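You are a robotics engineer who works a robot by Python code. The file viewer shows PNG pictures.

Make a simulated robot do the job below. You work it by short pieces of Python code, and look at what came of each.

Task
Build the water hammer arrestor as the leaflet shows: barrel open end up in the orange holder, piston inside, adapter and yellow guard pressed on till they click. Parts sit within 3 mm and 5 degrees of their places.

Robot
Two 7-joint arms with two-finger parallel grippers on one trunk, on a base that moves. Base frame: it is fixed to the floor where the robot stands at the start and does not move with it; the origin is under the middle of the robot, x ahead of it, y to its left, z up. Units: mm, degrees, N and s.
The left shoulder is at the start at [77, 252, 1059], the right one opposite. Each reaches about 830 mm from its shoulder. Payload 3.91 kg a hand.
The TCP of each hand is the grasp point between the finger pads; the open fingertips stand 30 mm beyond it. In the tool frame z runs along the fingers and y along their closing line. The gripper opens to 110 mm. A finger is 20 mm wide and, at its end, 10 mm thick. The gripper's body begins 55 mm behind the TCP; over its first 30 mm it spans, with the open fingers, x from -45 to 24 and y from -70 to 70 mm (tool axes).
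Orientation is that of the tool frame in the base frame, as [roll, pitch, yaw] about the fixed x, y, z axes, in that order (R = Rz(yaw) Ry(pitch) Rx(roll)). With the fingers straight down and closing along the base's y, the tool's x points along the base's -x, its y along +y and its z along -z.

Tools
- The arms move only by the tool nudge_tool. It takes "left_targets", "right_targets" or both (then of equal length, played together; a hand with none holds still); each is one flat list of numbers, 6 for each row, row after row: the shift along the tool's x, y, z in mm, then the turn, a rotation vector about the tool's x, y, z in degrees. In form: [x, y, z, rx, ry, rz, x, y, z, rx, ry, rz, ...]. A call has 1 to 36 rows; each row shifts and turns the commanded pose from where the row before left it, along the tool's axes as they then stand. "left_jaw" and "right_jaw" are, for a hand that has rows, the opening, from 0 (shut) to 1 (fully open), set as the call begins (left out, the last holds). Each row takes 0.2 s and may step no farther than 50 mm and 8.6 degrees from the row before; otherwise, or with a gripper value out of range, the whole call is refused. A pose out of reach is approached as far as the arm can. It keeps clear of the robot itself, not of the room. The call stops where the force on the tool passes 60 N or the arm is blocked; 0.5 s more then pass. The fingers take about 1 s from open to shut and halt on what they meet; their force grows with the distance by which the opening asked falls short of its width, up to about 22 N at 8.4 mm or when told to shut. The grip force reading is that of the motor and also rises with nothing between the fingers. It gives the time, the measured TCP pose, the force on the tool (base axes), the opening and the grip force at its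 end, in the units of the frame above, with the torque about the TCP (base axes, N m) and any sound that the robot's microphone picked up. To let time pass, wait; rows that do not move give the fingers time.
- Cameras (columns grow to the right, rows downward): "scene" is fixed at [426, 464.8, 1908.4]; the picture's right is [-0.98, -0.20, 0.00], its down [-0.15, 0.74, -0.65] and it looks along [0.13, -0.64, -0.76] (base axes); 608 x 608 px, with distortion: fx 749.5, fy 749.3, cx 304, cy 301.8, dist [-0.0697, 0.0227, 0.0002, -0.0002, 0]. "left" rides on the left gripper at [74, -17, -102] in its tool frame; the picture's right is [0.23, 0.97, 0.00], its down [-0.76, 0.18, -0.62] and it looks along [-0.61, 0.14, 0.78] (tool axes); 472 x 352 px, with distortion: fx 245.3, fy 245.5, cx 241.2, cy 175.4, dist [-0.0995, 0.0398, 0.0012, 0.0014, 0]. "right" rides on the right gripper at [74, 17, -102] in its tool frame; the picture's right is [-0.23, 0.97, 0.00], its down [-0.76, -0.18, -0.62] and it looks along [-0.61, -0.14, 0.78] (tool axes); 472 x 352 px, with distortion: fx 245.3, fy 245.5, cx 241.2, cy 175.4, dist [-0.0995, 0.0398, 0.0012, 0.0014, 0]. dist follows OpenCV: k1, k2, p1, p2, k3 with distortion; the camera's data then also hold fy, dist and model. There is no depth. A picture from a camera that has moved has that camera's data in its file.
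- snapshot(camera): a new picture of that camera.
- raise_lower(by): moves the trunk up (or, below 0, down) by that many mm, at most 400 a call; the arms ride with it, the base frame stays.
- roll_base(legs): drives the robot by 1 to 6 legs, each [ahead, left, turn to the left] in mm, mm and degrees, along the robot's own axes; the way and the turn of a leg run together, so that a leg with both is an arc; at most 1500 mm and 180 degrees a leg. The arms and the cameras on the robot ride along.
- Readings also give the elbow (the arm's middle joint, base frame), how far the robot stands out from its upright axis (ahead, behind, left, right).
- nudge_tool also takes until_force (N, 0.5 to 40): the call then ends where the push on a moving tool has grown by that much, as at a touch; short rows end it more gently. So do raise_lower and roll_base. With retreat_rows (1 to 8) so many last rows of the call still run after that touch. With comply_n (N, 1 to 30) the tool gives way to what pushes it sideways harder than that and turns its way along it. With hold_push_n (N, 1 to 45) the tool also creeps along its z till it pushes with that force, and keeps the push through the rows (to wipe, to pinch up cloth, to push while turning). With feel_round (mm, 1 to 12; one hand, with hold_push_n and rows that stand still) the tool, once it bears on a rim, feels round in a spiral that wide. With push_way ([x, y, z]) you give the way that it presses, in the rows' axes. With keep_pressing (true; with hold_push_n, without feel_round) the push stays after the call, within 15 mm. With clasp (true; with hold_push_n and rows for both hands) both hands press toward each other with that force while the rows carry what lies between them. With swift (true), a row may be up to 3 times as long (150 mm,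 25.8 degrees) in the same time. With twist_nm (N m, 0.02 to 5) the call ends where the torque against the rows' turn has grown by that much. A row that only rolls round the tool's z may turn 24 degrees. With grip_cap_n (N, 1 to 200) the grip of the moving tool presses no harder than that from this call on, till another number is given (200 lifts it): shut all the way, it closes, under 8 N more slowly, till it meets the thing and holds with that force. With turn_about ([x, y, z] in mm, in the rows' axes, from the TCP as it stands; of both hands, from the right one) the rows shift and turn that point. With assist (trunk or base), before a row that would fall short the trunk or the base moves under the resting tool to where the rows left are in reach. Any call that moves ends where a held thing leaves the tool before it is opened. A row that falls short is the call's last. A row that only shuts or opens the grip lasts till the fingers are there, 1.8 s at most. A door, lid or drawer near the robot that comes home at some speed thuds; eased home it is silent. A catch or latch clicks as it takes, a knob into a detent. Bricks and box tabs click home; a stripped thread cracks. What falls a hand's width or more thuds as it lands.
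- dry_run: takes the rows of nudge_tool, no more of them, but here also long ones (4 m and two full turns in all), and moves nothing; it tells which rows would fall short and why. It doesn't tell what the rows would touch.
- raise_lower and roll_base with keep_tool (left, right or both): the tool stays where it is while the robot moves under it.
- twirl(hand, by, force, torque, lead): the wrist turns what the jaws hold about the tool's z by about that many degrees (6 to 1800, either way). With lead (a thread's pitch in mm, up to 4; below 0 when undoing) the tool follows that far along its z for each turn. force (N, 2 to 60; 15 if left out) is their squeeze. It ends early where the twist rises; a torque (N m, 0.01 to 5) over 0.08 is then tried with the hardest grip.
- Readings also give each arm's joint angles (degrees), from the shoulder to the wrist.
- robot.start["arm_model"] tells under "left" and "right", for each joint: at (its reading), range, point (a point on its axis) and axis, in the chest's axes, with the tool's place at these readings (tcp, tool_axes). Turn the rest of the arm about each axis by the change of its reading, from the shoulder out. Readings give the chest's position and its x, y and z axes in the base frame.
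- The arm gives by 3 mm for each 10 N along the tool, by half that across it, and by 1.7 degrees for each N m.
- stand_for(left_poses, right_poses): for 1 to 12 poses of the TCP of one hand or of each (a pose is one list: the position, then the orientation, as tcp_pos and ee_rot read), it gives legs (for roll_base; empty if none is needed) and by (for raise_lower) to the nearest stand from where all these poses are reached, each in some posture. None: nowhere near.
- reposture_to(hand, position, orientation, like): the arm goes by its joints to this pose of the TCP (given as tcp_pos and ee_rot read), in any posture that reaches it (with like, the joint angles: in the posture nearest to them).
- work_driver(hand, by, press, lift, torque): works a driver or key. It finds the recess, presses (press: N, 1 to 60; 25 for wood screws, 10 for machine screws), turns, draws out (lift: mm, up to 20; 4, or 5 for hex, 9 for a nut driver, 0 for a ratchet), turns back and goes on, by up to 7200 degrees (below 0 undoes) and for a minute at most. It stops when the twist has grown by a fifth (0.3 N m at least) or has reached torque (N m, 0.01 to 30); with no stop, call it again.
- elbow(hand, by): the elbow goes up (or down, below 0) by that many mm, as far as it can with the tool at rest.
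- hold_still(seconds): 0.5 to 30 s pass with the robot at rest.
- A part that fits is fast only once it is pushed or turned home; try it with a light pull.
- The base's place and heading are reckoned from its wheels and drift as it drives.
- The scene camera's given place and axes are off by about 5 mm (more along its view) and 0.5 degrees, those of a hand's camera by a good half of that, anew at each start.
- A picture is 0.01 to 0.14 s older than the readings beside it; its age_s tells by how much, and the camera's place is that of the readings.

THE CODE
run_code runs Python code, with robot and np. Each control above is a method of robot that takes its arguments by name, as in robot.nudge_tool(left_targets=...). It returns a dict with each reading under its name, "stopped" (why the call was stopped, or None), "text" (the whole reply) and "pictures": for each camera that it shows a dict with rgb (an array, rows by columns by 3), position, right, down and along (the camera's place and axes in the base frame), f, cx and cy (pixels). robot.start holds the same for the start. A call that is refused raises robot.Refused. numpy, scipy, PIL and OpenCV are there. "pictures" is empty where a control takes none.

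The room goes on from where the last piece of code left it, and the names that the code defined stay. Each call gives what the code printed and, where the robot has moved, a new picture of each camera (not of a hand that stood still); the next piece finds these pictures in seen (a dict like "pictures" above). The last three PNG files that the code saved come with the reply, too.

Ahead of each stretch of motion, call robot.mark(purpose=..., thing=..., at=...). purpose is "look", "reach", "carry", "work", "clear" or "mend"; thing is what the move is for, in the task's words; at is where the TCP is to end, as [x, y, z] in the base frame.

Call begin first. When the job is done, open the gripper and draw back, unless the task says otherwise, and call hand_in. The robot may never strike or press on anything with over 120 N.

Request:
begin()

```text
The code runs in /workdir/runs/start0.
time_s: 0.0
left_tcp_pos: [432.2, 18.9, 1135.7]
left_ee_rot: [-180.0, 0.0, -180.0]
left_wrist_force: [0.1, -0.2, 0.1]
left_moment: [-0.02, 0.01, -0.01]
left_gripper_width: 110.1
left_finger_force: 0.0
left_joint angles: [144.6, 11.8, -70.2, 88.3, -67.1, 113.3, -94.8]
left_elbow: [378.1, 293.8, 1195.0]
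right_tcp_pos: [352.5, -357.5, 1166.0]
right_ee_rot: [179.9, -0.1, -180.0]
right_wrist_force: [0.5, -0.9, 0.3]
right_moment: [0.01, 0.05, 0.03]
right_gripper_width: 109.9
right_finger_force: 0.1
right_joint angles: [29.3, 122.7, 38.5, 109.7, -45.9, 105.7, -141.5]
right_elbow: [110.5, -520.8, 1253.1]
trunk travel left (down, up): [-322.0, 193.0]
robot x, y, heading: [0.4, -1.9, -0.1]
stands out: [482.0, 312.0, 362.0, 602.0]
chest position: [61.1, -0.5, 1069.3]
chest axes: [[0.8439, 0.0, -0.5365], [0.0, 1.0, 0.0], [0.5365, 0.0, 0.8439]]
at 0 s; pictures: scene, right, left
```

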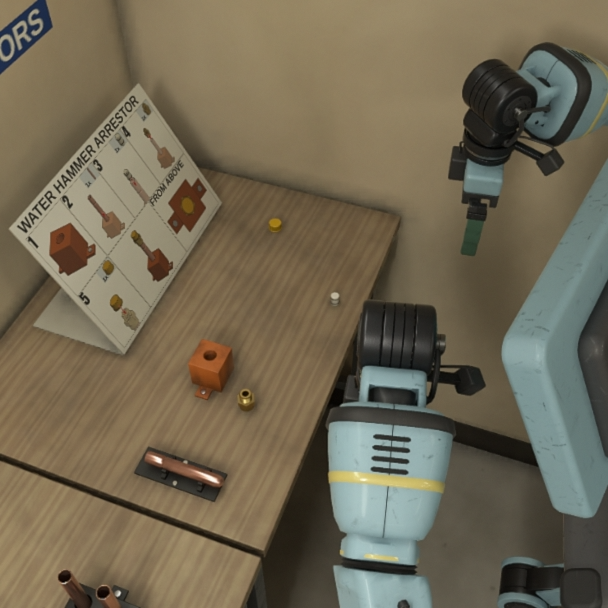

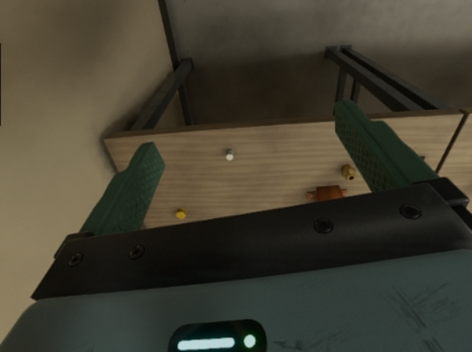

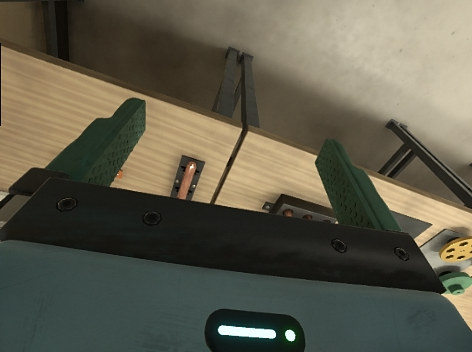

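```python
from PIL import Image
import cv2, json
S=robot.start
print({k:(v if k not in('pictures',) else None) for k,v in S.items()})
P=S['pictures']
for k,v in P.items(): print(k,{a:(b if a!='rgb' else b.shape) for a,b in v.items()})
def crop(p,x0,y0,x1,y1,s,name):
    im=Image.fromarray(p['rgb'] if isinstance(p,dict) else p).crop((x0,y0,x1,y1)); im=im.resize((int((x1-x0)*s),int((y1-y0)*s)),Image.BICUBIC); im.save(name)
crop(P['scene'],0,70,240,370,4,'a.png')
crop(P['scene'],120,320,290,520,5,'b.png')
crop(P['scene'],250,200,370,320,7,'c.png')
```

```text
{'stopped': None, 'text': 'time_s: 0.0\nleft_tcp_pos: [432.2, 18.9, 1135.7]\nleft_ee_rot: [-180.0, 0.0, -180.0]\nleft_wrist_force: [0.1, -0.2, 0.1]\nleft_moment: [-0.02, 0.01, -0.01]\nleft_gripper_width: 110.1\nleft_finger_force: 0.0\nleft_joint angles: [144.6, 11.8, -70.2, 88.3, -67.1, 113.3, -94.8]\nleft_elbow: [378.1, 293.8, 1195.0]\nright_tcp_pos: [352.5, -357.5, 1166.0]\nright_ee_rot: [179.9, -0.1, -180.0]\nright_wrist_force: [0.5, -0.9, 0.3]\nright_moment: [0.01, 0.05, 0.03]\nright_gripper_width: 109.9\nright_finger_force: 0.1\nright_joint angles: [29.3, 122.7, 38.5, 109.7, -45.9, 105.7, -141.5]\nright_elbow: [110.5, -520.8, 1253.1]\ntrunk travel left (down, up): [-322.0, 193.0]\nrobot x, y, heading: [0.4, -1.9, -0.1]\nstands out: [482.0, 312.0, 362.0, 602.0]\nchest position: [61.1, -0.5, 1069.3]\nchest axes: [[0.8439, 0.0, -0.5365], [0.0, 1.0, 0.0], [0.5365, 0.0, 0.8439]]', 'time_s': 0.0, 'left_tcp_pos': [432.2, 18.9, 1135.7], 'left_ee_rot': [-180.0, 0.0, -180.0], 'left_wrist_force': [0.1, -0.2, 0.1], 'left_moment': [-0.02, 0.01, -0.01], 'left_gripper_width': 110.1, 'left_finger_force': 0.0, 'left_joint angles': [144.6, 11.8, -70.2, 88.3, -67.1, 113.3, -94.8], 'left_elbow': [378.1, 293.8, 1195.0], 'right_tcp_pos':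 [352.5, -357.5, 1166.0], 'right_ee_rot': [179.9, -0.1, -180.0], 'right_wrist_force': [0.5, -0.9, 0.3], 'right_moment': [0.01, 0.05, 0.03], 'right_gripper_width': 109.9, 'right_finger_force': 0.1, 'right_joint angles': [29.3, 122.7, 38.5, 109.7, -45.9, 105.7, -141.5], 'right_elbow': [110.5, -520.8, 1253.1], 'trunk travel left (down, up)': [-322.0, 193.0], 'robot x, y, heading': [0.4, -1.9, -0.1], 'stands out': [482.0, 312.0, 362.0, 602.0], 'chest position': [61.1, -0.5, 1069.3], 'chest axes': [[0.8439, 0.0, -0.5365], [0.0, 1.0, 0.0], [0.5365, 0.0, 0.8439]], 'pictures': None, 'arm_model': {'left': {'at': [144.59, 11.82, -70.25, 88.31, -67.13, 113.31, -94.83], 'range': [[-66.0, 170.0], [-23.0, 147.0], [-147.0, 147.0], [2.0, 144.0], [-164.0, 164.0], [-115.0, 115.0], [-172.0, 172.0]], 'point': [[20.0, 182.0, 0.0], [20.0, 252.0, 0.0], [76.6, 272.4, 79.6], [203.8, 292.5, 276.1], [206.5, 209.5, 336.7], [175.8, 18.4, 415.3], [205.4, 18.4, 368.9]], 'axis': [[0.0, -1.0, 0.0], [-0.815, 0.0, 0.5795], [-0.5672, -0.2048, -0.7977], [0.8072, -0.3308, -0.489], [0.147, 0.9148, -0.3763], [0.8405, 0.085, 0.5351], [-0.5371, 0.0007, 0.8435]], 'slides': [False, False, False, False, False, False, False], 'tcp': [277.9, 18.3, 255.0], 'tool_axes': [[-0.8435, -0.0008, -0.5371], [-0.0003, 1.0, -0.001], [0.5371, -0.0007, -0.8435]]}, 'right': {'at': [29.35, 122.68, 38.48, 109.68, -45.92, 105.72, -141.45], 'range': [[-66.0, 170.0], [-23.0, 147.0], [-147.0, 147.0], [2.0, 144.0], [-164.0, 164.0], [-115.0, 115.0], [-172.0, 172.0]], 'point': [[20.0, -182.0, 0.0], [20.0, -252.0, 0.0], [-6.4, -336.0, 47.0], [-55.3, -522.0, 181.8], [-10.3, -483.5, 265.8], [92.0, -358.2, 398.0], [121.5, -358.2, 351.6]], 'axis': [[0.0, -1.0, 0.0], [-0.8717, 0.0, -0.4901], [-0.2646, -0.8417, 0.4707], [-0.8653, 0.4227, 0.2694],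 [0.49, 0.5998, 0.6326], [-0.5259, 0.7821, -0.3343], [0.5365, 0.0001, -0.8439]], 'slides': [False, False, False, False, False, False, False], 'tcp': [194.0, -358.1, 237.6], 'tool_axes': [[-0.8439, 0.0001, -0.5365], [0.0, 1.0, 0.0001], [0.5365, 0.0001, -0.8439]]}}}
scene {'position': array([ 426. ,  464.8, 1908.4]), 'right': array([-0.9798, -0.2   ,  0.    ]), 'down': array([-0.152 ,  0.7446, -0.65  ]), 'along': array([ 0.13  , -0.6369, -0.7599]), 'f': 749.5, 'cx': 304.0, 'cy': 301.8, 'fy': 749.3, 'dist': array([-0.0697,  0.0227,  0.0002, -0.0002,  0.    ]), 'model': 'radial', 'age_s': 0.066, 'rgb': (608, 608, 3)}
right {'position': array([ 278.1, -340.2, 1268.5]), 'right': array([2.270e-01, 9.739e-01, 7.000e-04]), 'down': array([ 0.7608, -0.1778,  0.6242]), 'along': array([ 0.608 , -0.1412, -0.7812]), 'f': 245.3, 'cx': 241.2, 'cy': 175.4, 'fy': 245.5, 'dist': array([-0.0995,  0.0398,  0.0012,  0.0014,  0.    ]), 'model': 'radial', 'age_s': 0.022, 'rgb': (352, 472, 3)}
left {'position': array([3.5850e+02, 7.0000e-01, 1.2387e+03]), 'right': array([-2.283e-01,  9.736e-01,  8.000e-04]), 'down': array([0.7613, 0.178 , 0.6235]), 'along': array([ 0.6069,  0.143 , -0.7818]), 'f': 245.3, 'cx': 241.2, 'cy': 175.4, 'fy': 245.5, 'dist': array([-0.0995,  0.0398,  0.0012,  0.0014,  0.    ]), 'model': 'radial', 'age_s': 0.04, 'rgb': (352, 472, 3)}
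at 0 s; pictures: a.png, b.png, c.png
```

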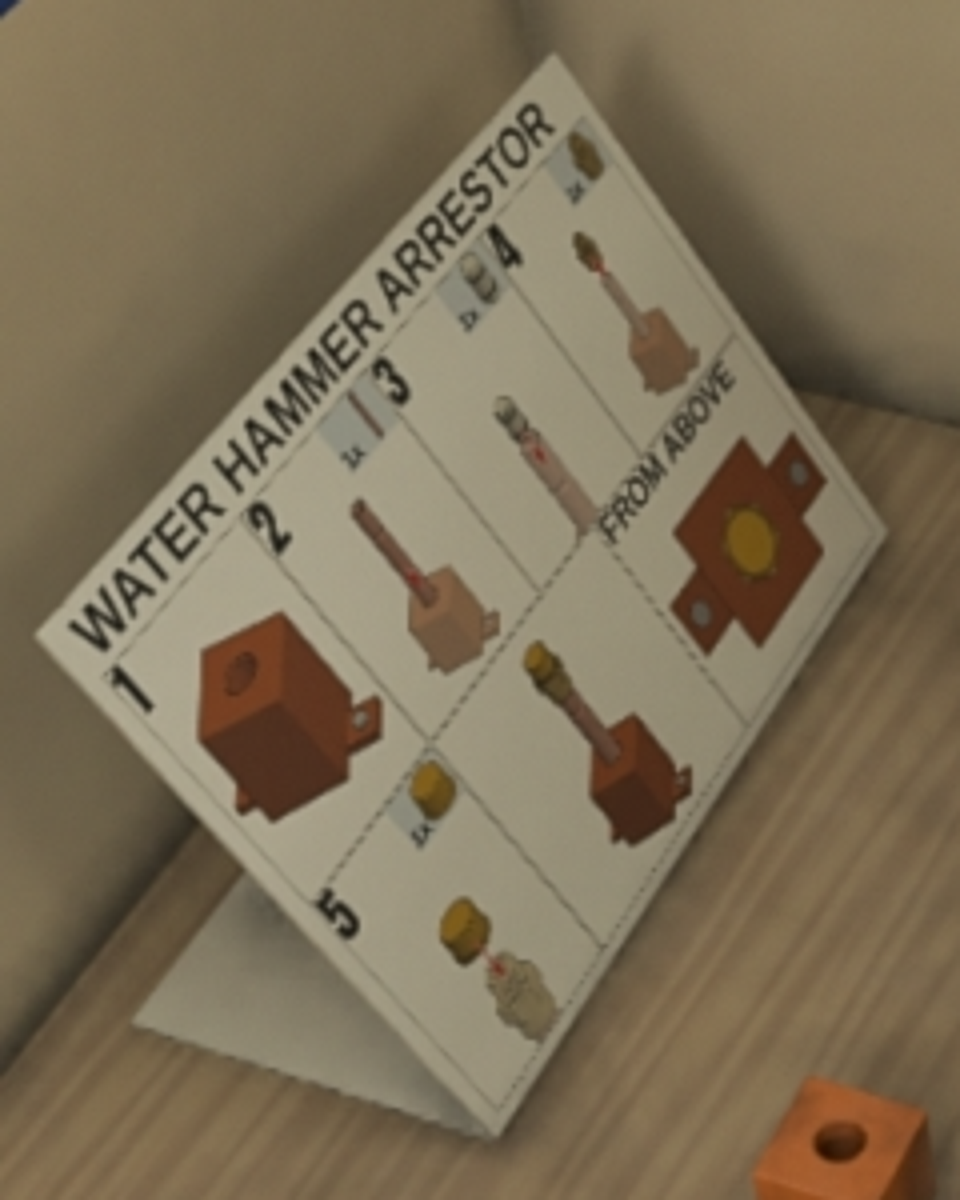

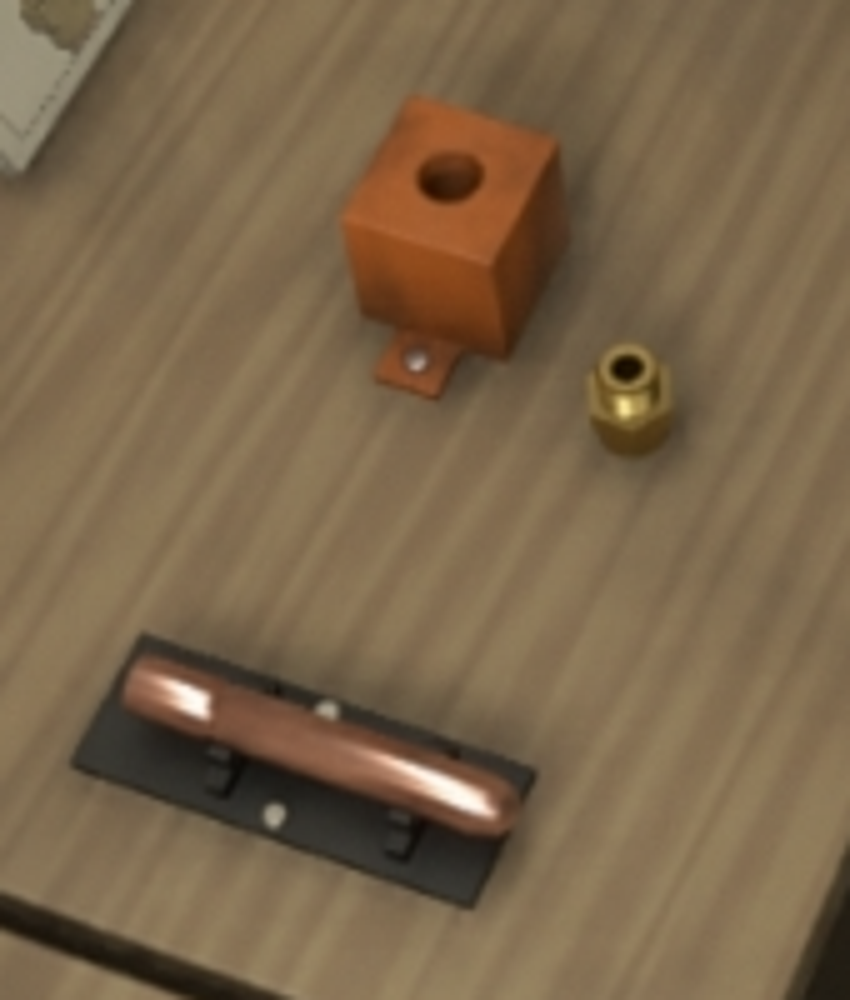

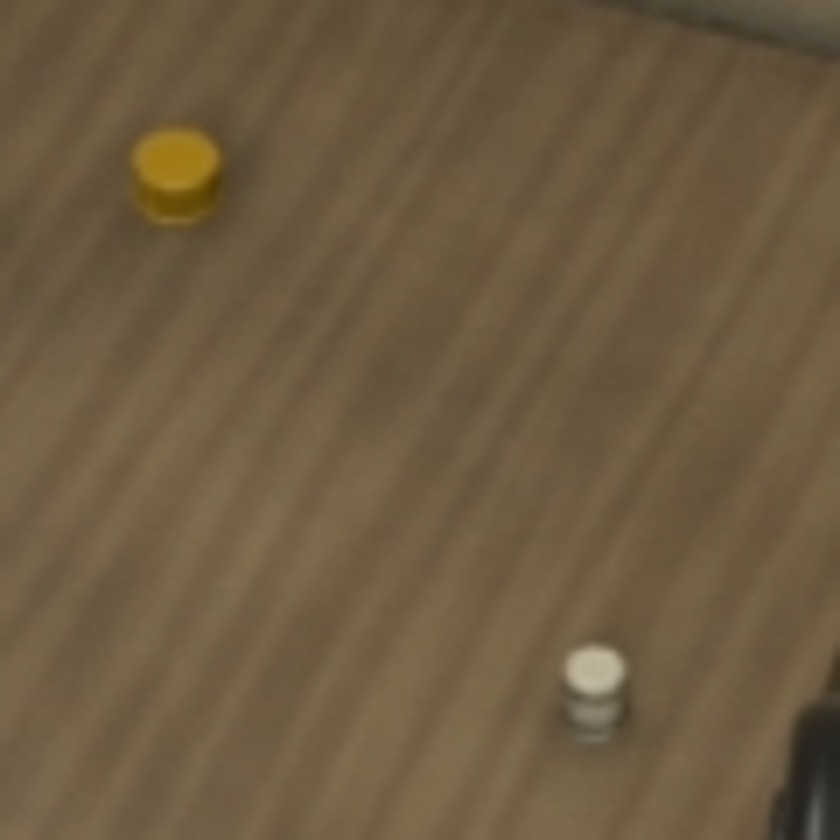

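```python
def avg(cam,n=8):
    ps=[robot.snapshot(camera=cam)['pictures'][cam] for i in range(n)]
    p=dict(ps[-1]); p['rgb']=np.clip(np.mean([q['rgb'].astype(float) for q in ps],0)+.5,0,255).astype(np.uint8); return p
A0={c:avg(c) for c in ('scene','left','right')}
src=np.float32([[35,635],[555,52],[888,535],[497,1137]])/4+[0,70]-0.5
H=cv2.getPerspectiveTransform(src,np.float32([[0,0],[1400,0],[1400,1000],[0,1000]]))
Image.fromarray(cv2.warpPerspective(A0['scene']['rgb'],H,(1400,1000),flags=cv2.INTER_CUBIC)).save('a.png')
crop(A0['left'],100,120,340,240,5,'b.png')
crop(A0['right'],150,120,390,240,5,'c.png')
def K(p): return np.array([[p['f'],0,p['cx']],[0,p['fy'],p['cy']],[0,0,1.]])
def ray(p,u,v):
    x,y=cv2.undistortPointsIter(np.array([[[u,v]]],float),K(p),np.array(p['dist']),None,None,(3,50,1e-9))[0,0]
    d=x*p['right']+y*p['down']+p['along']; return np.array(p['position'],float),d/np.linalg.norm(d)
def onz(p,u,v,z):
    o,d=ray(p,u,v); return o+d*(z-o[2])/d[2]
def proj(p,X):
    X=np.atleast_2d(X)-p['position']; Xc=np.stack([X@p['right'],X@p['down'],X@p['along']],1)
    return cv2.projectPoints(Xc,np.zeros(3),np.zeros(3),K(p),np.array(p['dist']))[0][:,0]
def tri(obs):
    A=np.zeros((3,3));b=np.zeros(3);rs=[ray(*o) for o in obs]
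    for o,d in rs:
        M=np.eye(3)-np.outer(d,d);A+=M;b+=M@o
    X=np.linalg.solve(A,b)
    return X,[round(float(np.linalg.norm(np.cross(X-o,d))),1) for o,d in rs]
np.set_printoptions(precision=2,suppress=True)
```

```text
Traceback (most recent call last):
  File "code2", line 7, in <module>
    H=cv2.getPerspectiveTransform(src,np.float32([[0,0],[1400,0],[1400,1000],[0,1000]]))
cv2.error: OpenCV(4.12.0) /io/opencv/modules/imgproc/src/imgwarp.cpp:3565: error: (-215:Assertion failed) src.checkVector(2, CV_32F) == 4 && dst.checkVector(2, CV_32F) == 4 in function 'getPerspectiveTransform'
at 0 s; pictures: none, as the robot has not moved
```

```python
H=cv2.getPerspectiveTransform(np.float32(src),np.float32([[0,0],[1400,0],[1400,1000],[0,1000]]))
Image.fromarray(cv2.warpPerspective(A0['scene']['rgb'],H,(1400,1000),flags=cv2.INTER_CUBIC)).save('a.png')
crop(A0['left'],100,120,340,240,5,'b.png')
crop(A0['right'],150,120,390,240,5,'c.png')
def K(p): return np.array([[p['f'],0,p['cx']],[0,p['fy'],p['cy']],[0,0,1.]])
def ray(p,u,v):
    x,y=cv2.undistortPointsIter(np.array([[[u,v]]],float),K(p),np.array(p['dist']),None,None,(3,50,1e-9))[0,0]
    d=x*p['right']+y*p['down']+p['along']; return np.array(p['position'],float),d/np.linalg.norm(d)
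def onz(p,u,v,z):
    o,d=ray(p,u,v); return o+d*(z-o[2])/d[2]
def proj(p,X):
    X=np.atleast_2d(X)-p['position']; Xc=np.stack([X@p['right'],X@p['down'],X@p['along']],1)
    return cv2.projectPoints(Xc,np.zeros(3),np.zeros(3),K(p),np.array(p['dist']))[0][:,0]
def tri(obs):
    A=np.zeros((3,3));b=np.zeros(3);rs=[ray(*o) for o in obs]
    for o,d in rs:
        M=np.eye(3)-np.outer(d,d);A+=M;b+=M@o
    X=np.linalg.solve(A,b)
    return X,[round(float(np.linalg.norm(np.cross(X-o,d))),1) for o,d in rs]
np.set_printoptions(precision=2,suppress=True)
```

```text
at 0 s; pictures: a.png, b.png, c.png
```

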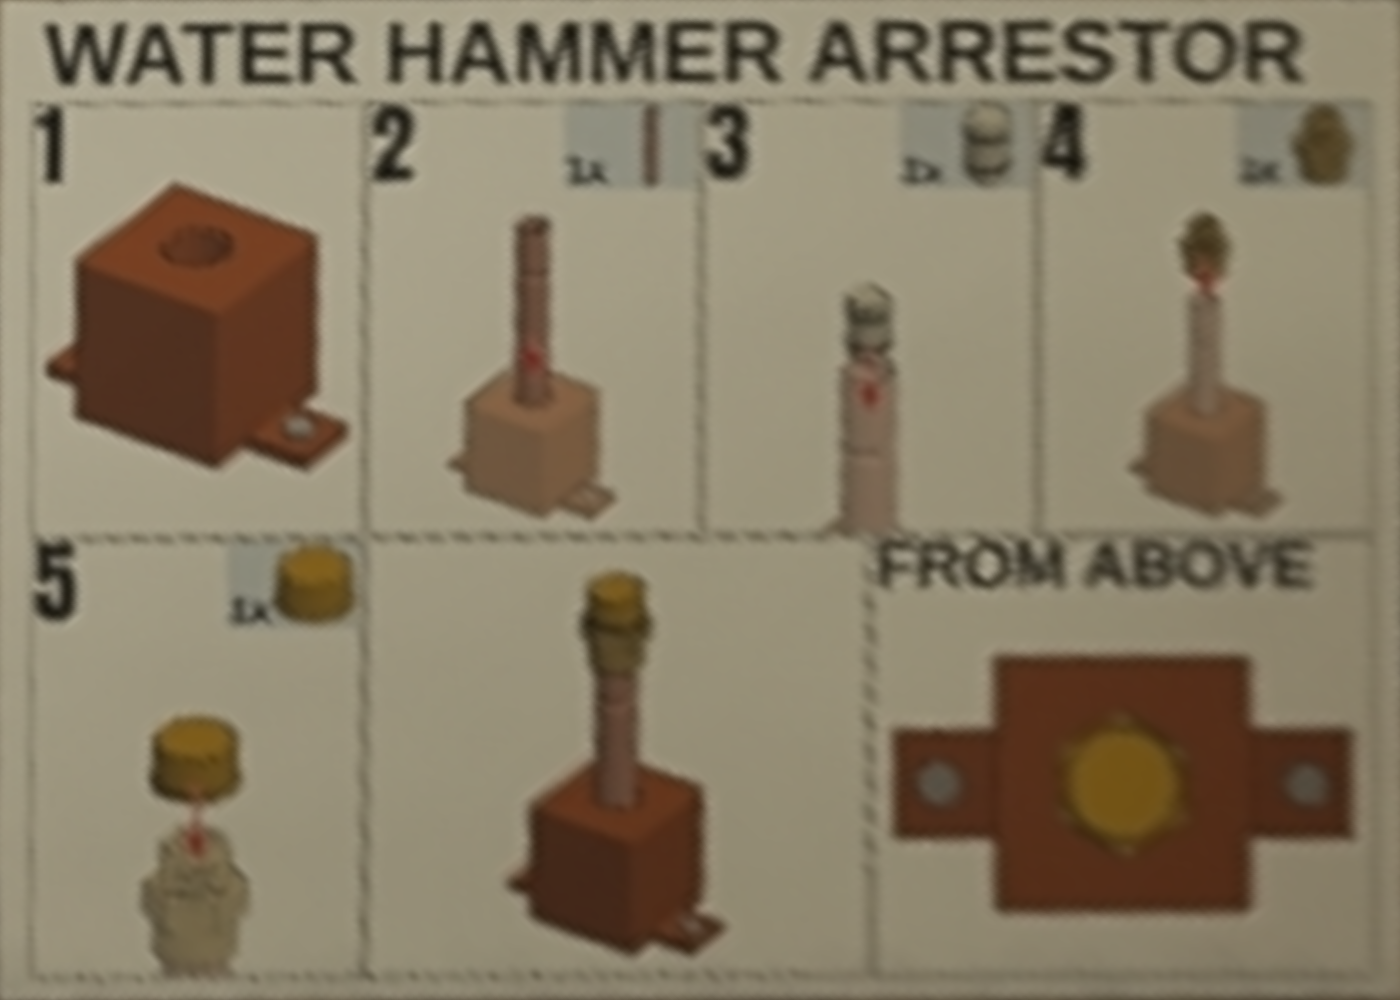

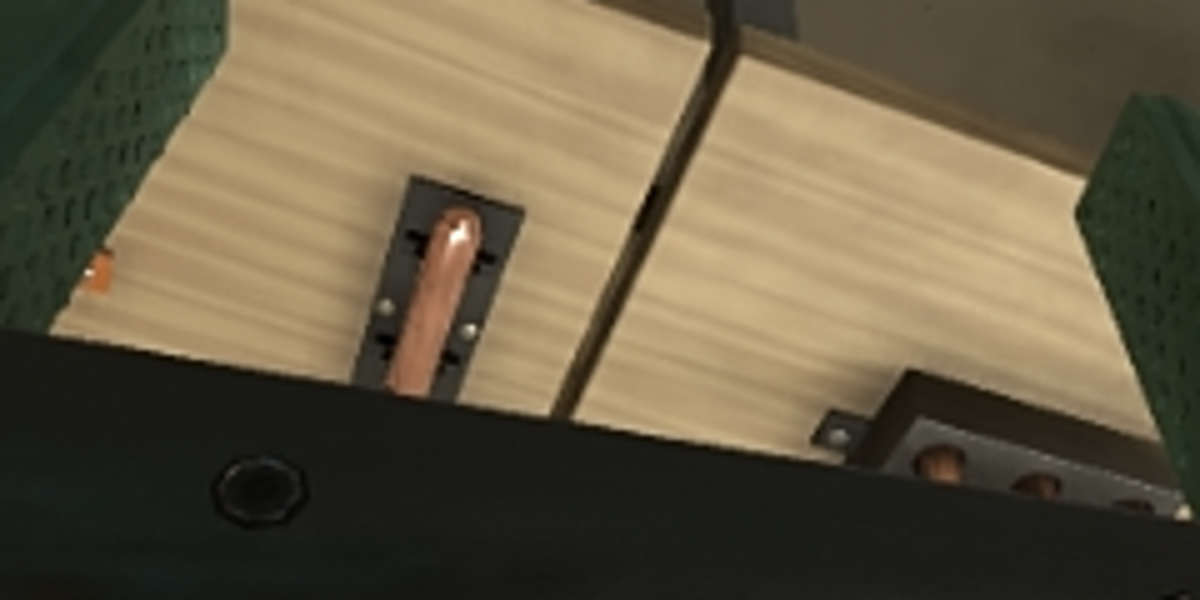

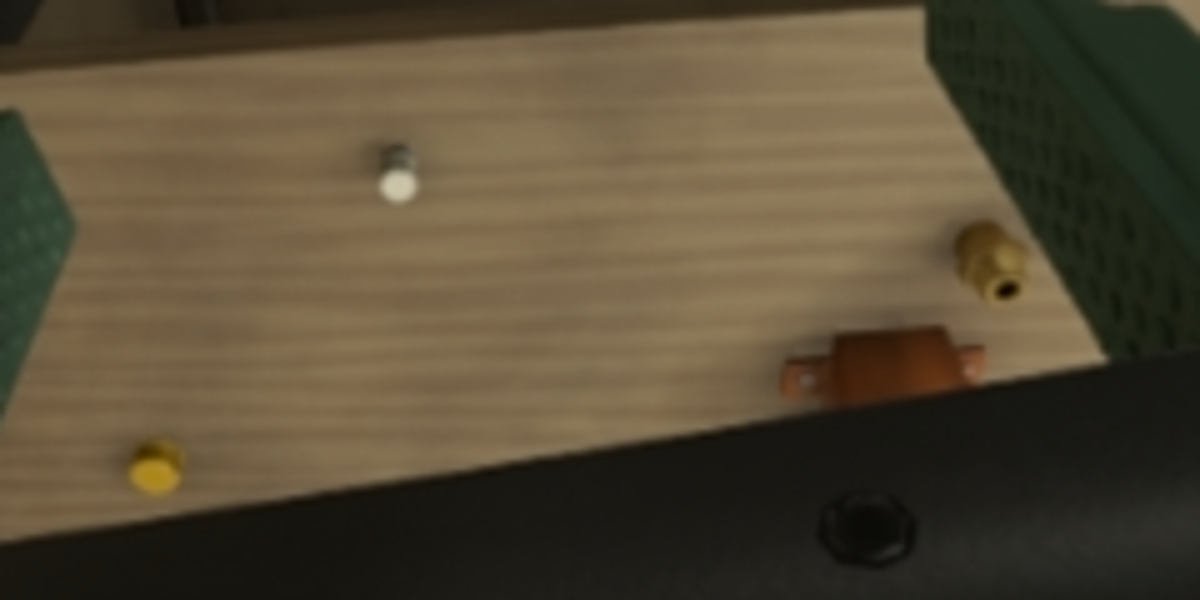

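```python
def c2(x0,y0,s,X,Y): return (x0+X/s-.5,y0+Y/s-.5)
sc,L,R=A0['scene'],A0['left'],A0['right']
sb=lambda X,Y:(sc,)+c2(120,320,5,X,Y)
s7=lambda X,Y:(sc,)+c2(250,200,7,X,Y)
lb=lambda X,Y:(L,)+c2(100,120,5,X,Y)
rb=lambda X,Y:(R,)+c2(150,120,5,X,Y)
print('piston top',tri([s7(595,669),rb(398,185)]))
print('guard top',tri([s7(176,159),rb(155,473)]))
print('adapter top',tri([sb(626,367),rb(1007,288)]))
print('holder screw',tri([sb(416,358),rb(970,368),lb(88,271)]))
print('holder corner bottom',tri([sb(508,358),rb(945,326)]))
print('cradle screwA',tri([sb(327,709),lb(385,307)]))
print('cradle screwB',tri([sb(274,815),lb(469,331)]))
print('cradle c1',tri([sb(537,771),lb(412,177)]))
print('cradle c2',tri([sb(472,907),lb(526,210)]))
print('table corner',tri([(sc,264,552),lb(711,44)]))
print('table corner2',tri([(sc,400,215),(R,104,138)]))
```

```text
piston top (array([ 547.5 , -430.37,  864.42]), [7.2, 7.2])
guard top (array([ 702.63, -605.24,  849.87]), [11.4, 11.4])
adapter top (array([ 654.91, -187.38,  868.39]), [6.6, 6.6])
holder screw (array([ 731.59, -190.91,  836.17]), [11.1, 6.0, 5.4])
holder corner bottom (array([ 702.75, -203.26,  835.44]), [6.8, 6.8])
cradle screwA (array([726.91, -63.48, 831.24]), [5.9, 5.9])
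cradle screwB (array([732.4 , -25.18, 830.76]), [5.3, 5.3])
cradle c1 (array([655.03, -56.71, 831.42]), [5.3, 5.3])
cradle c2 (array([662.85,  -9.12, 828.83]), [5.1, 5.1])
table corner (array([570.2 ,  50.48, 826.21]), [1.6, 1.6])
table corner2 (array([ 453.19, -668.  ,  859.06]), [12.1, 12.1])
at 0 s; pictures: none, as the robot has not moved
```

```python
from scipy.spatial.transform import Rotation as Rot
for n,(u,v,z) in dict(leafL=(124,354,830),leafR=(221,203,830),leafBack=(33,325,830),tabFR=(400,215,830),tabR=(210,169,830),tabFL=(264,552,830),bb1=(455,444,0),bb2=(530,465,0)).items(): print(n,onz(sc,u,v,z))
for u,v in [(166,0),(178,58)]: print('floor/wall R',onz(R,u,v,0))
print('barrel',onz(*sb(130,680),852),onz(*sb(521,812),852))
for X,Y in [(410,97),(559,139),(494,263),(343,217),(449,177)]: print('holder top',onz(*sb(X,Y),890))
print('holder bot',onz(*sb(508,358),830),onz(*sb(362,314),830))
Image.fromarray(sc['rgb']).resize((1216,1216),Image.BICUBIC).save('a.png')
def Rdown(yaw): # fingers down, camera toward the robot when yaw=0
    return Rot.from_euler('z',yaw,degrees=True)*Rot.from_matrix(np.diag([-1.,1,-1]))
def eul(Rr): return list(Rr.as_euler('xyz',degrees=True))
def pose(p,Rr): return [float(a) for a in list(p)+eul(Rr)]
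def Rtilt(yaw,t): # t>0: fingers point forward
    return Rot.from_euler('z',yaw,degrees=True)*Rot.from_euler('y',-t,degrees=True)*Rot.from_matrix(np.diag([-1.,1,-1]))
for th in (20,30,45):
  for yw in (-10,-50):
    r=robot.stand_for(left_poses=[pose([750,-47,865],Rtilt(-9,-th)),pose([720,-230,935],Rtilt(yw,90-th)),pose([720,-230,1020],Rtilt(yw,90-th))],
     right_poses=[pose([547,-435,865],Rdown(0)),pose([703,-615,862],Rdown(-20)),pose([725,-235,1060],Rdown(0)),pose([655,-187,865],Rdown(0))])
    print(th,yw,r['text'])
```

```text
leafL [ 902.23 -253.7   830.  ]
leafR [ 840.08 -676.13  830.  ]
leafBack [1093.12 -282.59  830.  ]
tabFR [ 460.46 -715.36  830.  ]
tabR [ 895.16 -780.69  830.  ]
tabFL [570.94  50.87 830.  ]
bb1 [ 215.59 -691.09   -0.  ]
bb2 [  -0.36 -664.2     0.  ]
floor/wall R [ 238.13 -667.29    0.  ]
floor/wall R [ 479.11 -704.13    0.  ]
barrel [788.81 -56.02 852.  ] [655.   -37.08 852.  ]
holder top [ 755.95 -271.36  890.  ]
holder top [ 701.02 -264.2   890.  ]
holder top [ 708.72 -210.08  890.  ]
holder top [ 763.45 -217.98  890.  ]
holder top [ 733.25 -241.18  890.  ]
holder bot [ 709.81 -212.31  830.  ] [ 764.51 -219.69  830.  ]
20 -10 legs: [[225.0, -75.0, 0.0], [0.0, 0.0, -15.0]]
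by: 0.0
20 -50 legs: [[300.0, 0.0, 0.0], [0.0, 0.0, -15.0]]
by: 0.0
30 -10 legs: [[225.0, -75.0, 0.0], [0.0, 0.0, -15.0]]
by: 0.0
30 -50 legs: [[300.0, 0.0, 0.0], [0.0, 0.0, -15.0]]
by: 0.0
45 -10 legs: [[300.0, 0.0, 0.0], [0.0, 0.0, -15.0]]
by: -100.0
45 -50 legs: [[300.0, 0.0, 0.0], [0.0, 0.0, -15.0]]
by: -100.0
at 0 s; pictures: scene, a.png
```

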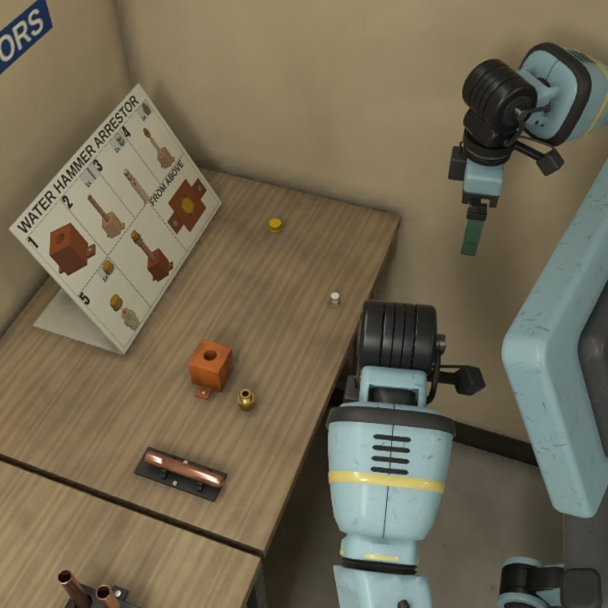

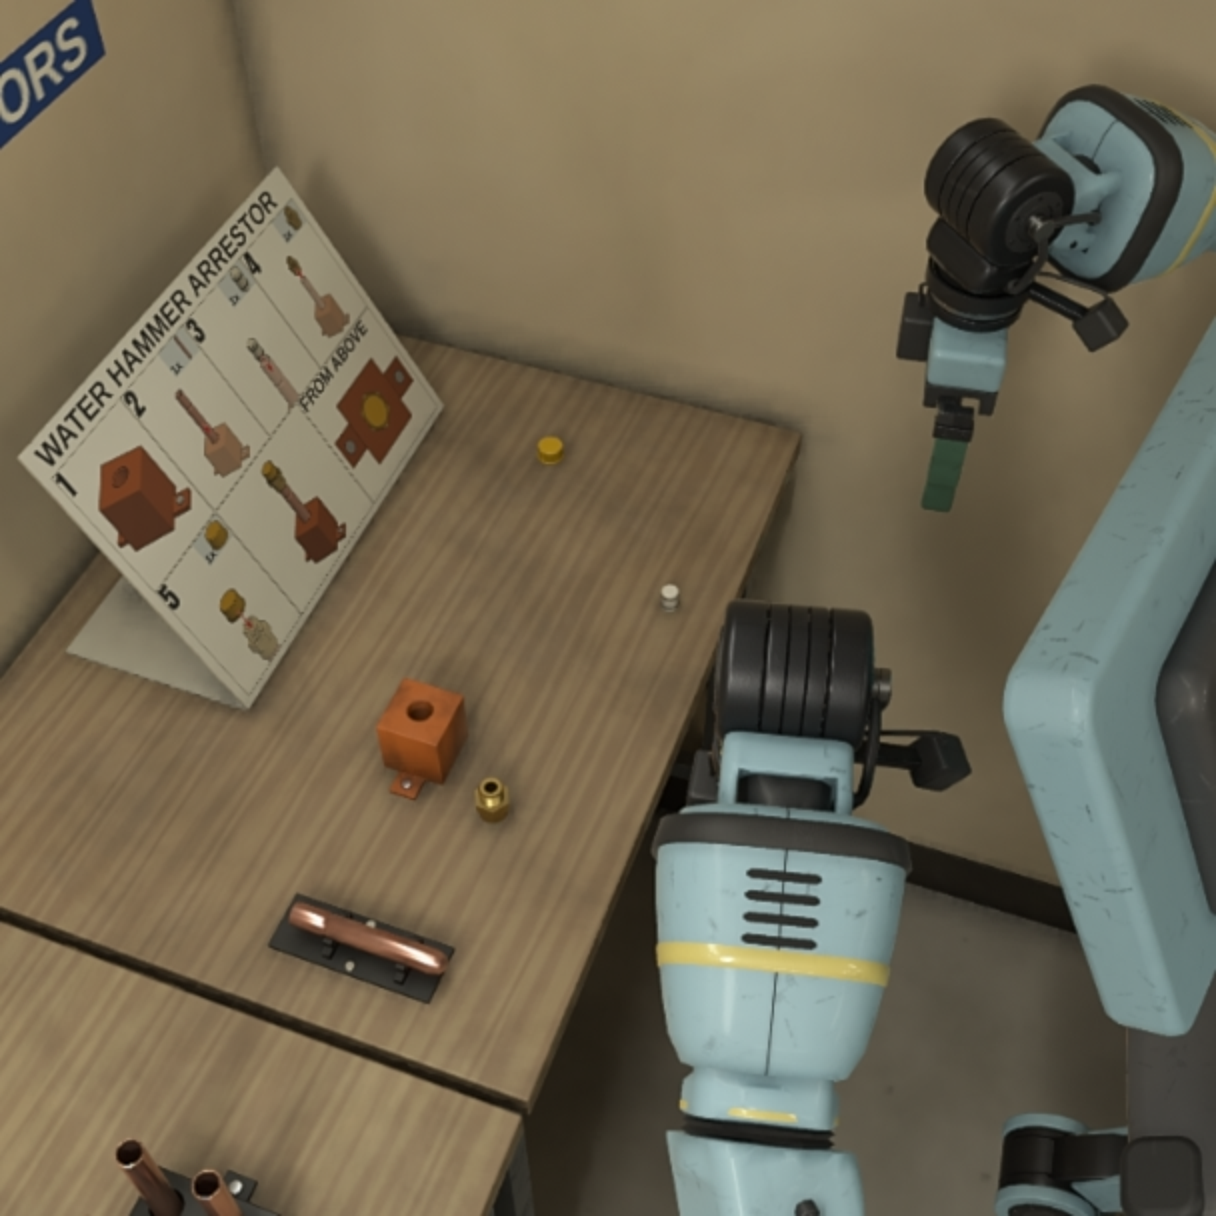

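```python
robot.mark(purpose="reach",thing="barrel",at=[642,-94,1136])
r=robot.roll_base(legs=[[220,30,-15]])
print(r['text'])
st=r
```

```text
time_s: 2.2
left_tcp_pos: [650.5, -90.0, 1136.2]
left_ee_rot: [180.0, 0.1, 165.4]
left_wrist_force: [0.3, -0.2, -0.1]
left_moment: [0.01, -0.01, -0.01]
left_gripper_width: 110.1
left_finger_force: 0.1
left_joint angles: [144.6, 11.8, -70.2, 88.3, -67.1, 113.3, -94.8]
left_elbow: [668.6, 188.7, 1191.9]
right_tcp_pos: [477.5, -434.3, 1167.2]
right_ee_rot: [180.0, 0.0, 165.3]
right_wrist_force: [0.1, 0.3, -1.0]
right_moment: [0.01, 0.01, 0.01]
right_gripper_width: 109.9
right_finger_force: 0.1
right_joint angles: [29.3, 122.7, 38.5, 109.7, -45.9, 105.7, -141.5]
right_elbow: [204.2, -531.7, 1251.6]
trunk travel left (down, up): [-322.0, 193.0]
robot x, y, heading: [230.5, 3.8, -14.6]
stands out: [482.0, 312.0, 362.0, 602.0]
chest position: [286.1, -13.5, 1070.0]
chest axes: [[0.8165, -0.2138, -0.5362], [0.2533, 0.9674, 0.0], [0.5188, -0.1359, 0.8441]]
at 2 s; pictures: scene, right, left
```

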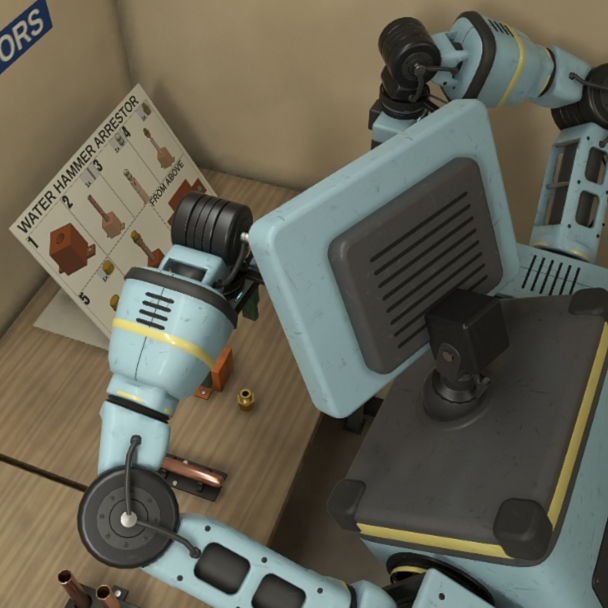

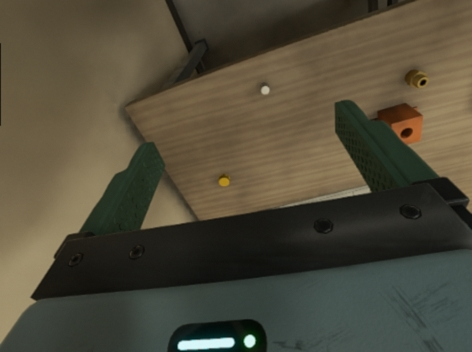

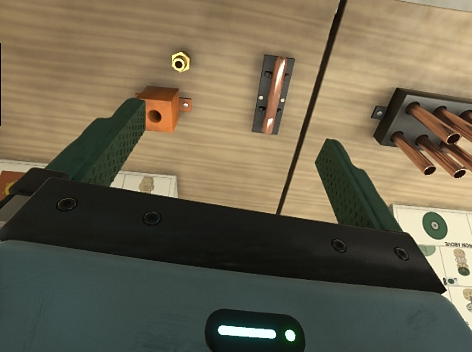

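```python
V={}
def grab(name,cams=('left','right')):
    for c in cams:
        p=avg(c)
        if c!='scene':
            p['tcp']=np.array(st[c+'_tcp_pos']);p['rot']=np.array(st[c+'_ee_rot'])
        p['cam']=c; V[c[0].upper()+name]=p
grab('1',('left','right','scene'))
crop(V['L1'],130,40,310,150,7,'a.png')
crop(V['R1'],360,55,450,155,10,'b.png')
crop(V['R1'],200,70,290,200,8,'c.png')
for k in('L1','R1'): print({a:b for a,b in V[k].items() if a!='rgb'})
print(robot.snapshot(camera='left')['text'])
```

```text
{'position': array([ 574.7,  -86.7, 1237.4]), 'right': array([ 0.03,  1.  , -0.  ]), 'down': array([ 0.78, -0.02,  0.62]), 'along': array([ 0.62, -0.02, -0.78]), 'f': 245.3, 'cx': 241.2, 'cy': 175.4, 'fy': 245.5, 'dist': array([-0.1 ,  0.04,  0.  ,  0.  ,  0.  ]), 'model': 'radial', 'age_s': 0.025, 'tcp': array([ 650.5,  -90. , 1136.2]), 'rot': array([180. ,   0.1, 165.4]), 'cam': 'left'}
{'position': array([ 410. , -398.7, 1269.7]), 'right': array([0.47, 0.89, 0.  ]), 'down': array([ 0.69, -0.36,  0.62]), 'along': array([ 0.55, -0.29, -0.78]), 'f': 245.3, 'cx': 241.2, 'cy': 175.4, 'fy': 245.5, 'dist': array([-0.1 ,  0.04,  0.  ,  0.  ,  0.  ]), 'model': 'radial', 'age_s': 0.04, 'tcp': array([ 477.5, -434.3, 1167.2]), 'rot': array([180. ,   0. , 165.3]), 'cam': 'right'}
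taken
at 2 s; pictures: a.png, b.png, c.png
```

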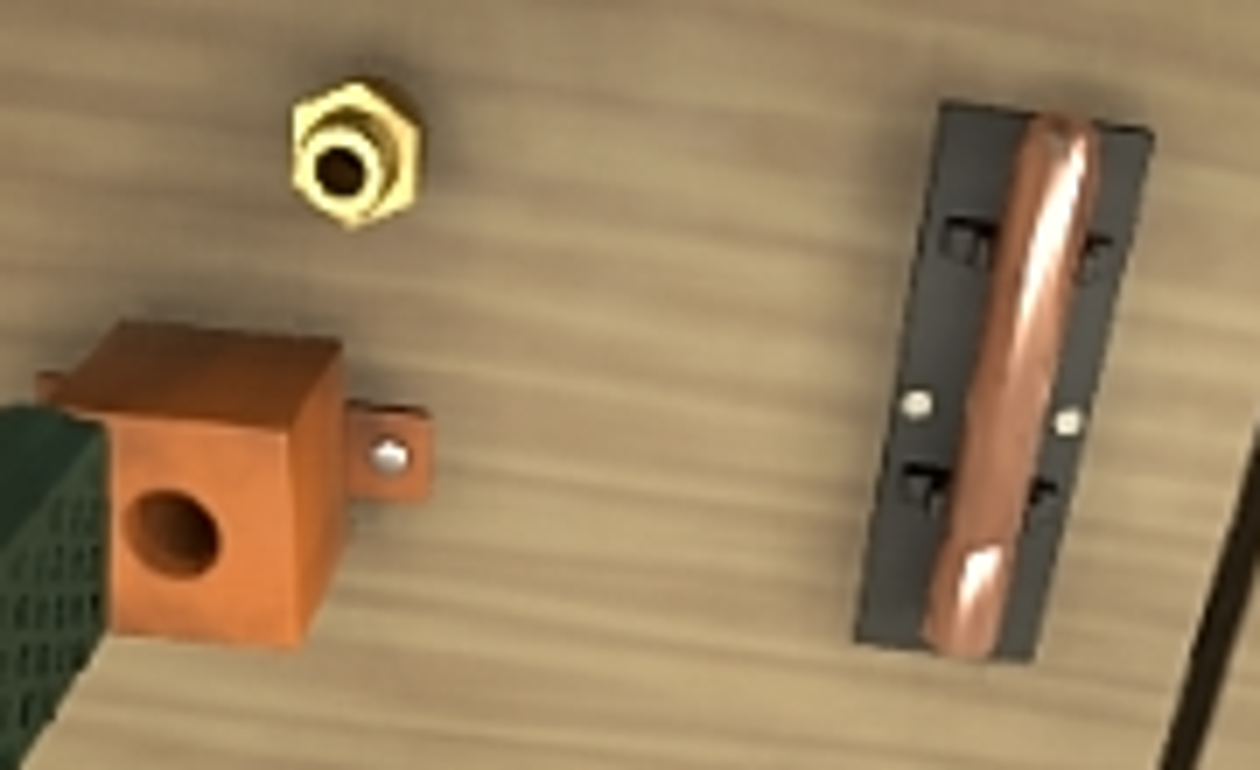

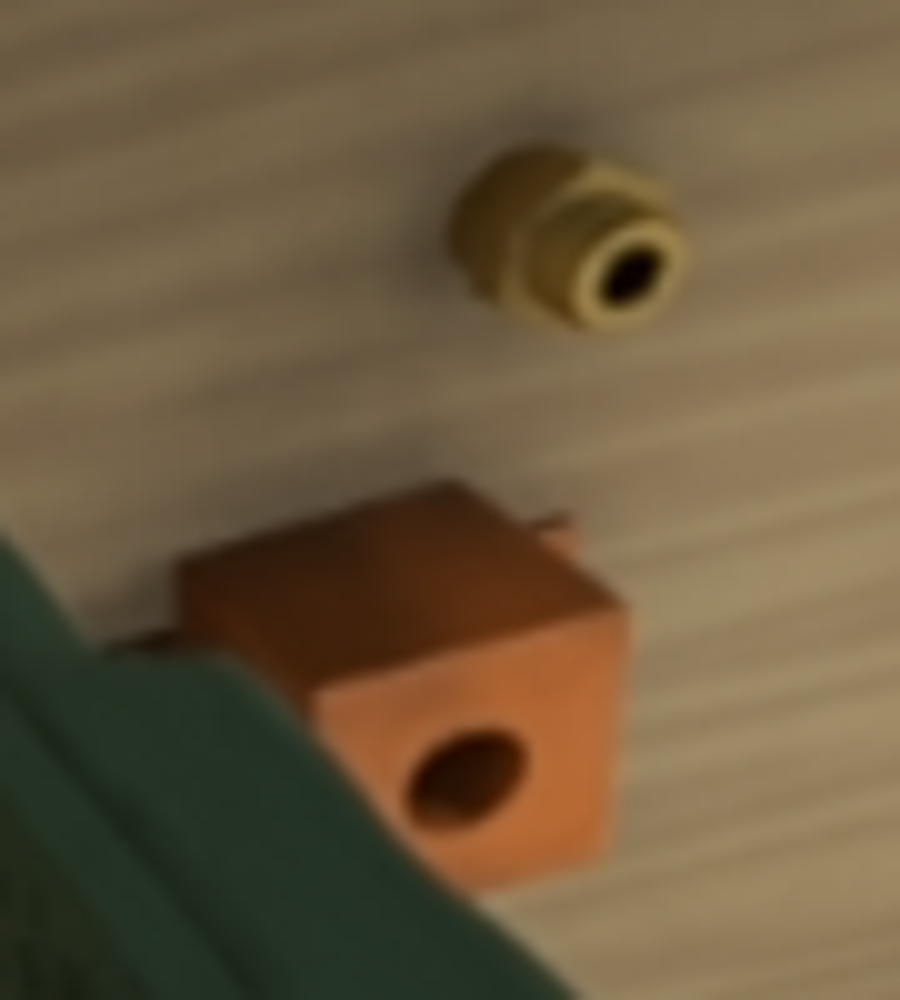

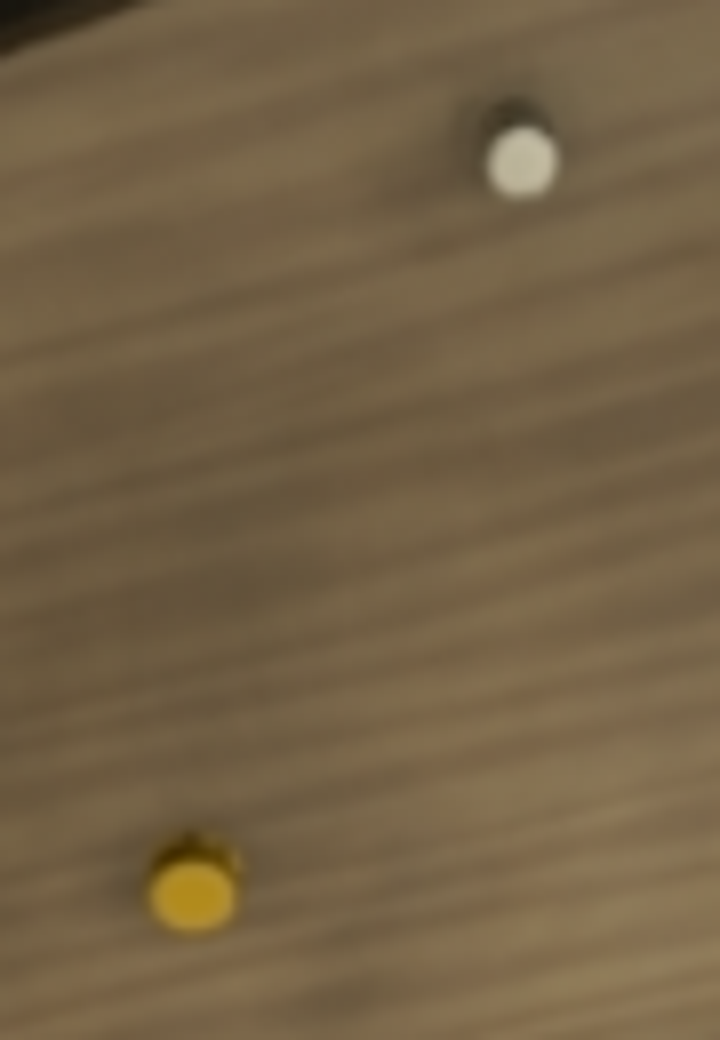

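```python
from scipy.optimize import least_squares
for k,c in (('S0','scene'),('L0','left'),('R0','right')):
    V[k]=A0[c];V[k]['cam']=c
OBS=[]
def add(view,x0,y0,s,sig=0.4,**pts):
    for n,(X,Y) in pts.items():
        OBS[:]=[o for o in OBS if not(o[0]==view and o[1]==n)]
        OBS.append((view,n,np.array(c2(x0,y0,s,X,Y)),sig))
# holder: n=near f=far, l=left r=right, t=top b=bottom
add('S0',120,320,5,ad=(626,367),hs=(416,358),hnlb=(508,358),hflb=(362,314),hfrt=(410,97),hnrt=(559,139),hnlt=(494,263),hflt=(343,217),hole=(449,177),sA=(327,709),sB=(274,815),c1=(537,771),c2=(472,907),c3=(72,765),c4=(143,633))
add('S0',250,200,7,pis=(595,669),gd=(176,159))
add('L0',100,120,5,sA=(385,307),sB=(469,331),c1=(412,177),c2=(526,210))
add('R0',150,120,5,pis=(398,185),gd=(155,473),ad=(1007,288),hnlb=(945,326),hnrb=(834,335))
add('L1',130,40,7,ad=(340,171),hs=(390,456),hnlb=(343,341),hnrb=(121,322),hnlt=(286,431),hflt=(297,648),hole=(172,534),sA=(916,404),sB=(1068,422),c1=(941,101),c2=(1156,131),c3=(1032,661),c4=(855,641))
add('R1',360,55,10,ad=(632,275),hnlb=(457,478),hnrb=(174,562),hnlt=(630,606),hnrt=(314,694),hflt=(606,858),hole=(467,780))
add('R1',200,70,8,pis=(522,162),gd=(194,897))
CAMS=['left','right','scene']
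def corr(p,c6,v6=None,od=None):
    M=np.stack([p['right'],p['down'],p['along']],1); U,_,Wt=np.linalg.svd(M); M=U@Wt
    o=np.array(p['position'],float)+M@c6[:3]; M=M@Rot.from_rotvec(c6[3:],degrees=True).as_matrix()
    if v6 is not None:
        o=o+v6[:3]; M=Rot.from_rotvec(v6[3:],degrees=True).as_matrix()@M
    if od is not None:
        Z=Rot.from_euler('z',od[2],degrees=True).as_matrix(); o=Z@o+[od[0],od[1],0]; M=Z@M
    q=dict(p); q.update(position=o,right=M[:,0],down=M[:,1],along=M[:,2]); return q
PT={};CAL={};VC={}
EXTRA=[]
def BA(verbose=True):
    views=sorted({o[0] for o in OBS}); names=sorted({o[1] for o in OBS if sum(q[1]==o[1] for q in OBS)>1})
    ob=[o for o in OBS if o[1] in names]
    X0=[tri([(V[o[0]],*o[2]) for o in ob if o[1]==n])[0] for n in names]
    nv=len(views)
    def un(x):
        cal={c:x[6*i:6*i+6] for i,c in enumerate(CAMS)}; od=x[18:21]
        vv=x[21:21+6*nv].reshape(-1,6); X=dict(zip(names,x[21+6*nv:].reshape(-1,3)))
        vc={v:corr(V[v],cal[V[v]['cam']],None if v[0]=='S' else vv[i],od if v in('L0','R0') or v[0]=='S' else None) for i,v in enumerate(views)}
        return cal,od,vv,X,vc
    def f(x):
        cal,od,vv,X,vc=un(x); r=[]
        for v in views:
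            oo=[o for o in ob if o[0]==v]
            if oo: r.append(((proj(vc[v],np.array([X[o[1]] for o in oo]))-np.array([o[2] for o in oo]))/np.array([o[3] for o in oo])[:,None]).ravel())
        r+= [cal['left']/([2]*3+[.25]*3),cal['right']/([2]*3+[.25]*3),cal['scene']/([4,4,8]+[.4]*3),od/[6,6,.5],(vv/([.35]*3+[.06]*3)).ravel()]
        for g in (['hfrt','hnrt','hnlt','hflt','hole'],['c1','c2','c3','c4'],['hnlb','hnrb'],['sA','sB']):
            z=np.array([X[n][2] for n in g if n in X]); r.append((z-z.mean())/.3)
        for e in EXTRA: r.append(np.atleast_1d(e(cal,X)))
        return np.concatenate(r)
    s=least_squares(f,np.concatenate([np.zeros(21+6*nv),np.ravel(X0)]),loss='soft_l1',f_scale=2,x_scale='jac')
    cal,od,vv,X,vc=un(s.x); sd=np.sqrt(np.diag(np.linalg.inv(s.jac.T@s.jac)))
    PT.update(X);CAL.update(cal);VC.update(vc)
    if verbose:
        print('cost',2*s.cost,'dof',len(s.fun)-len(s.x),'od',od)
        for i,c in enumerate(CAMS): print(c,cal[c],'sd',sd[6*i:6*i+6])
        for i,n in enumerate(names): print(n,X[n],sd[21+6*nv+3*i:][:3])
        for o in ob:
            e=proj(vc[o[0]],X[o[1]])[0]-o[2]
            if np.abs(e).max()>2*o[3]: print('  res',o[0],o[1],e)
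BA()
l1=lambda X,Y:(VC['L1'],)+c2(130,40,7,X,Y)
s0=lambda X,Y:(VC['S0'],)+c2(120,320,5,X,Y)
print('dome',tri([l1(1064,112),s0(521,812)]),'open',tri([l1(958,648),s0(133,681)]),'step',tri([l1(978,540),s0(222,708)]))
```

```text
cost 16.95995744120352 dof 56 od [ 2.6  -0.86  0.17]
left [ 1.02  0.39 -0.24 -0.01  0.08 -0.14] sd [1.89 1.74 1.75 0.2  0.21 0.2 ]
right [-0.99 -0.01  0.1  -0.07 -0.3   0.01] sd [1.97 1.74 1.76 0.19 0.24 0.17]
scene [-0.82  0.4   6.31 -0.7  -0.12 -0.03] sd [3.58 3.6  6.91 0.17 0.19 0.23]
ad [ 665.04 -182.85  853.87] [2.27 2.11 4.04]
c1 [662.83 -51.78 817.8 ] [2.3  2.5  3.97]
c2 [669.89  -2.48 817.78] [2.36 2.69 3.97]
c3 [808.75 -22.67 817.8 ] [3.11 2.73 3.97]
c4 [801.86 -72.19 817.83] [3.05 2.56 3.98]
gd [ 715.48 -609.72  830.54] [3.39 4.55 5.43]
hflt [ 767.62 -206.3   877.51] [2.82 2.2  3.89]
hnlb [ 713.75 -198.83  819.09] [2.59 2.21 4.4 ]
hnlt [ 713.54 -198.76  877.48] [2.48 2.13 3.88]
hnrb [ 706.55 -253.12  819.07] [2.57 2.27 4.4 ]
hnrt [ 705.66 -252.97  877.43] [2.49 2.19 3.89]
hole [ 737.3  -229.52  877.51] [2.63 2.19 3.89]
hs [ 743.24 -190.5   822.53] [2.9  2.57 5.08]
pis [ 559.43 -433.75  840.84] [2.21 2.69 4.61]
sA [733.63 -56.84 821.34] [2.63 2.52 4.02]
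sB [738.96 -18.18 821.3 ] [2.69 2.66 4.02]
dome (array([660.07, -27.04, 839.17]), [0.9, 0.9]) open (array([792.68, -45.44, 838.71]), [0.5, 0.5]) step (array([761.53, -41.66, 839.95]), [0.5, 0.5])
at 2 s; pictures: none, as the robot has not moved
```

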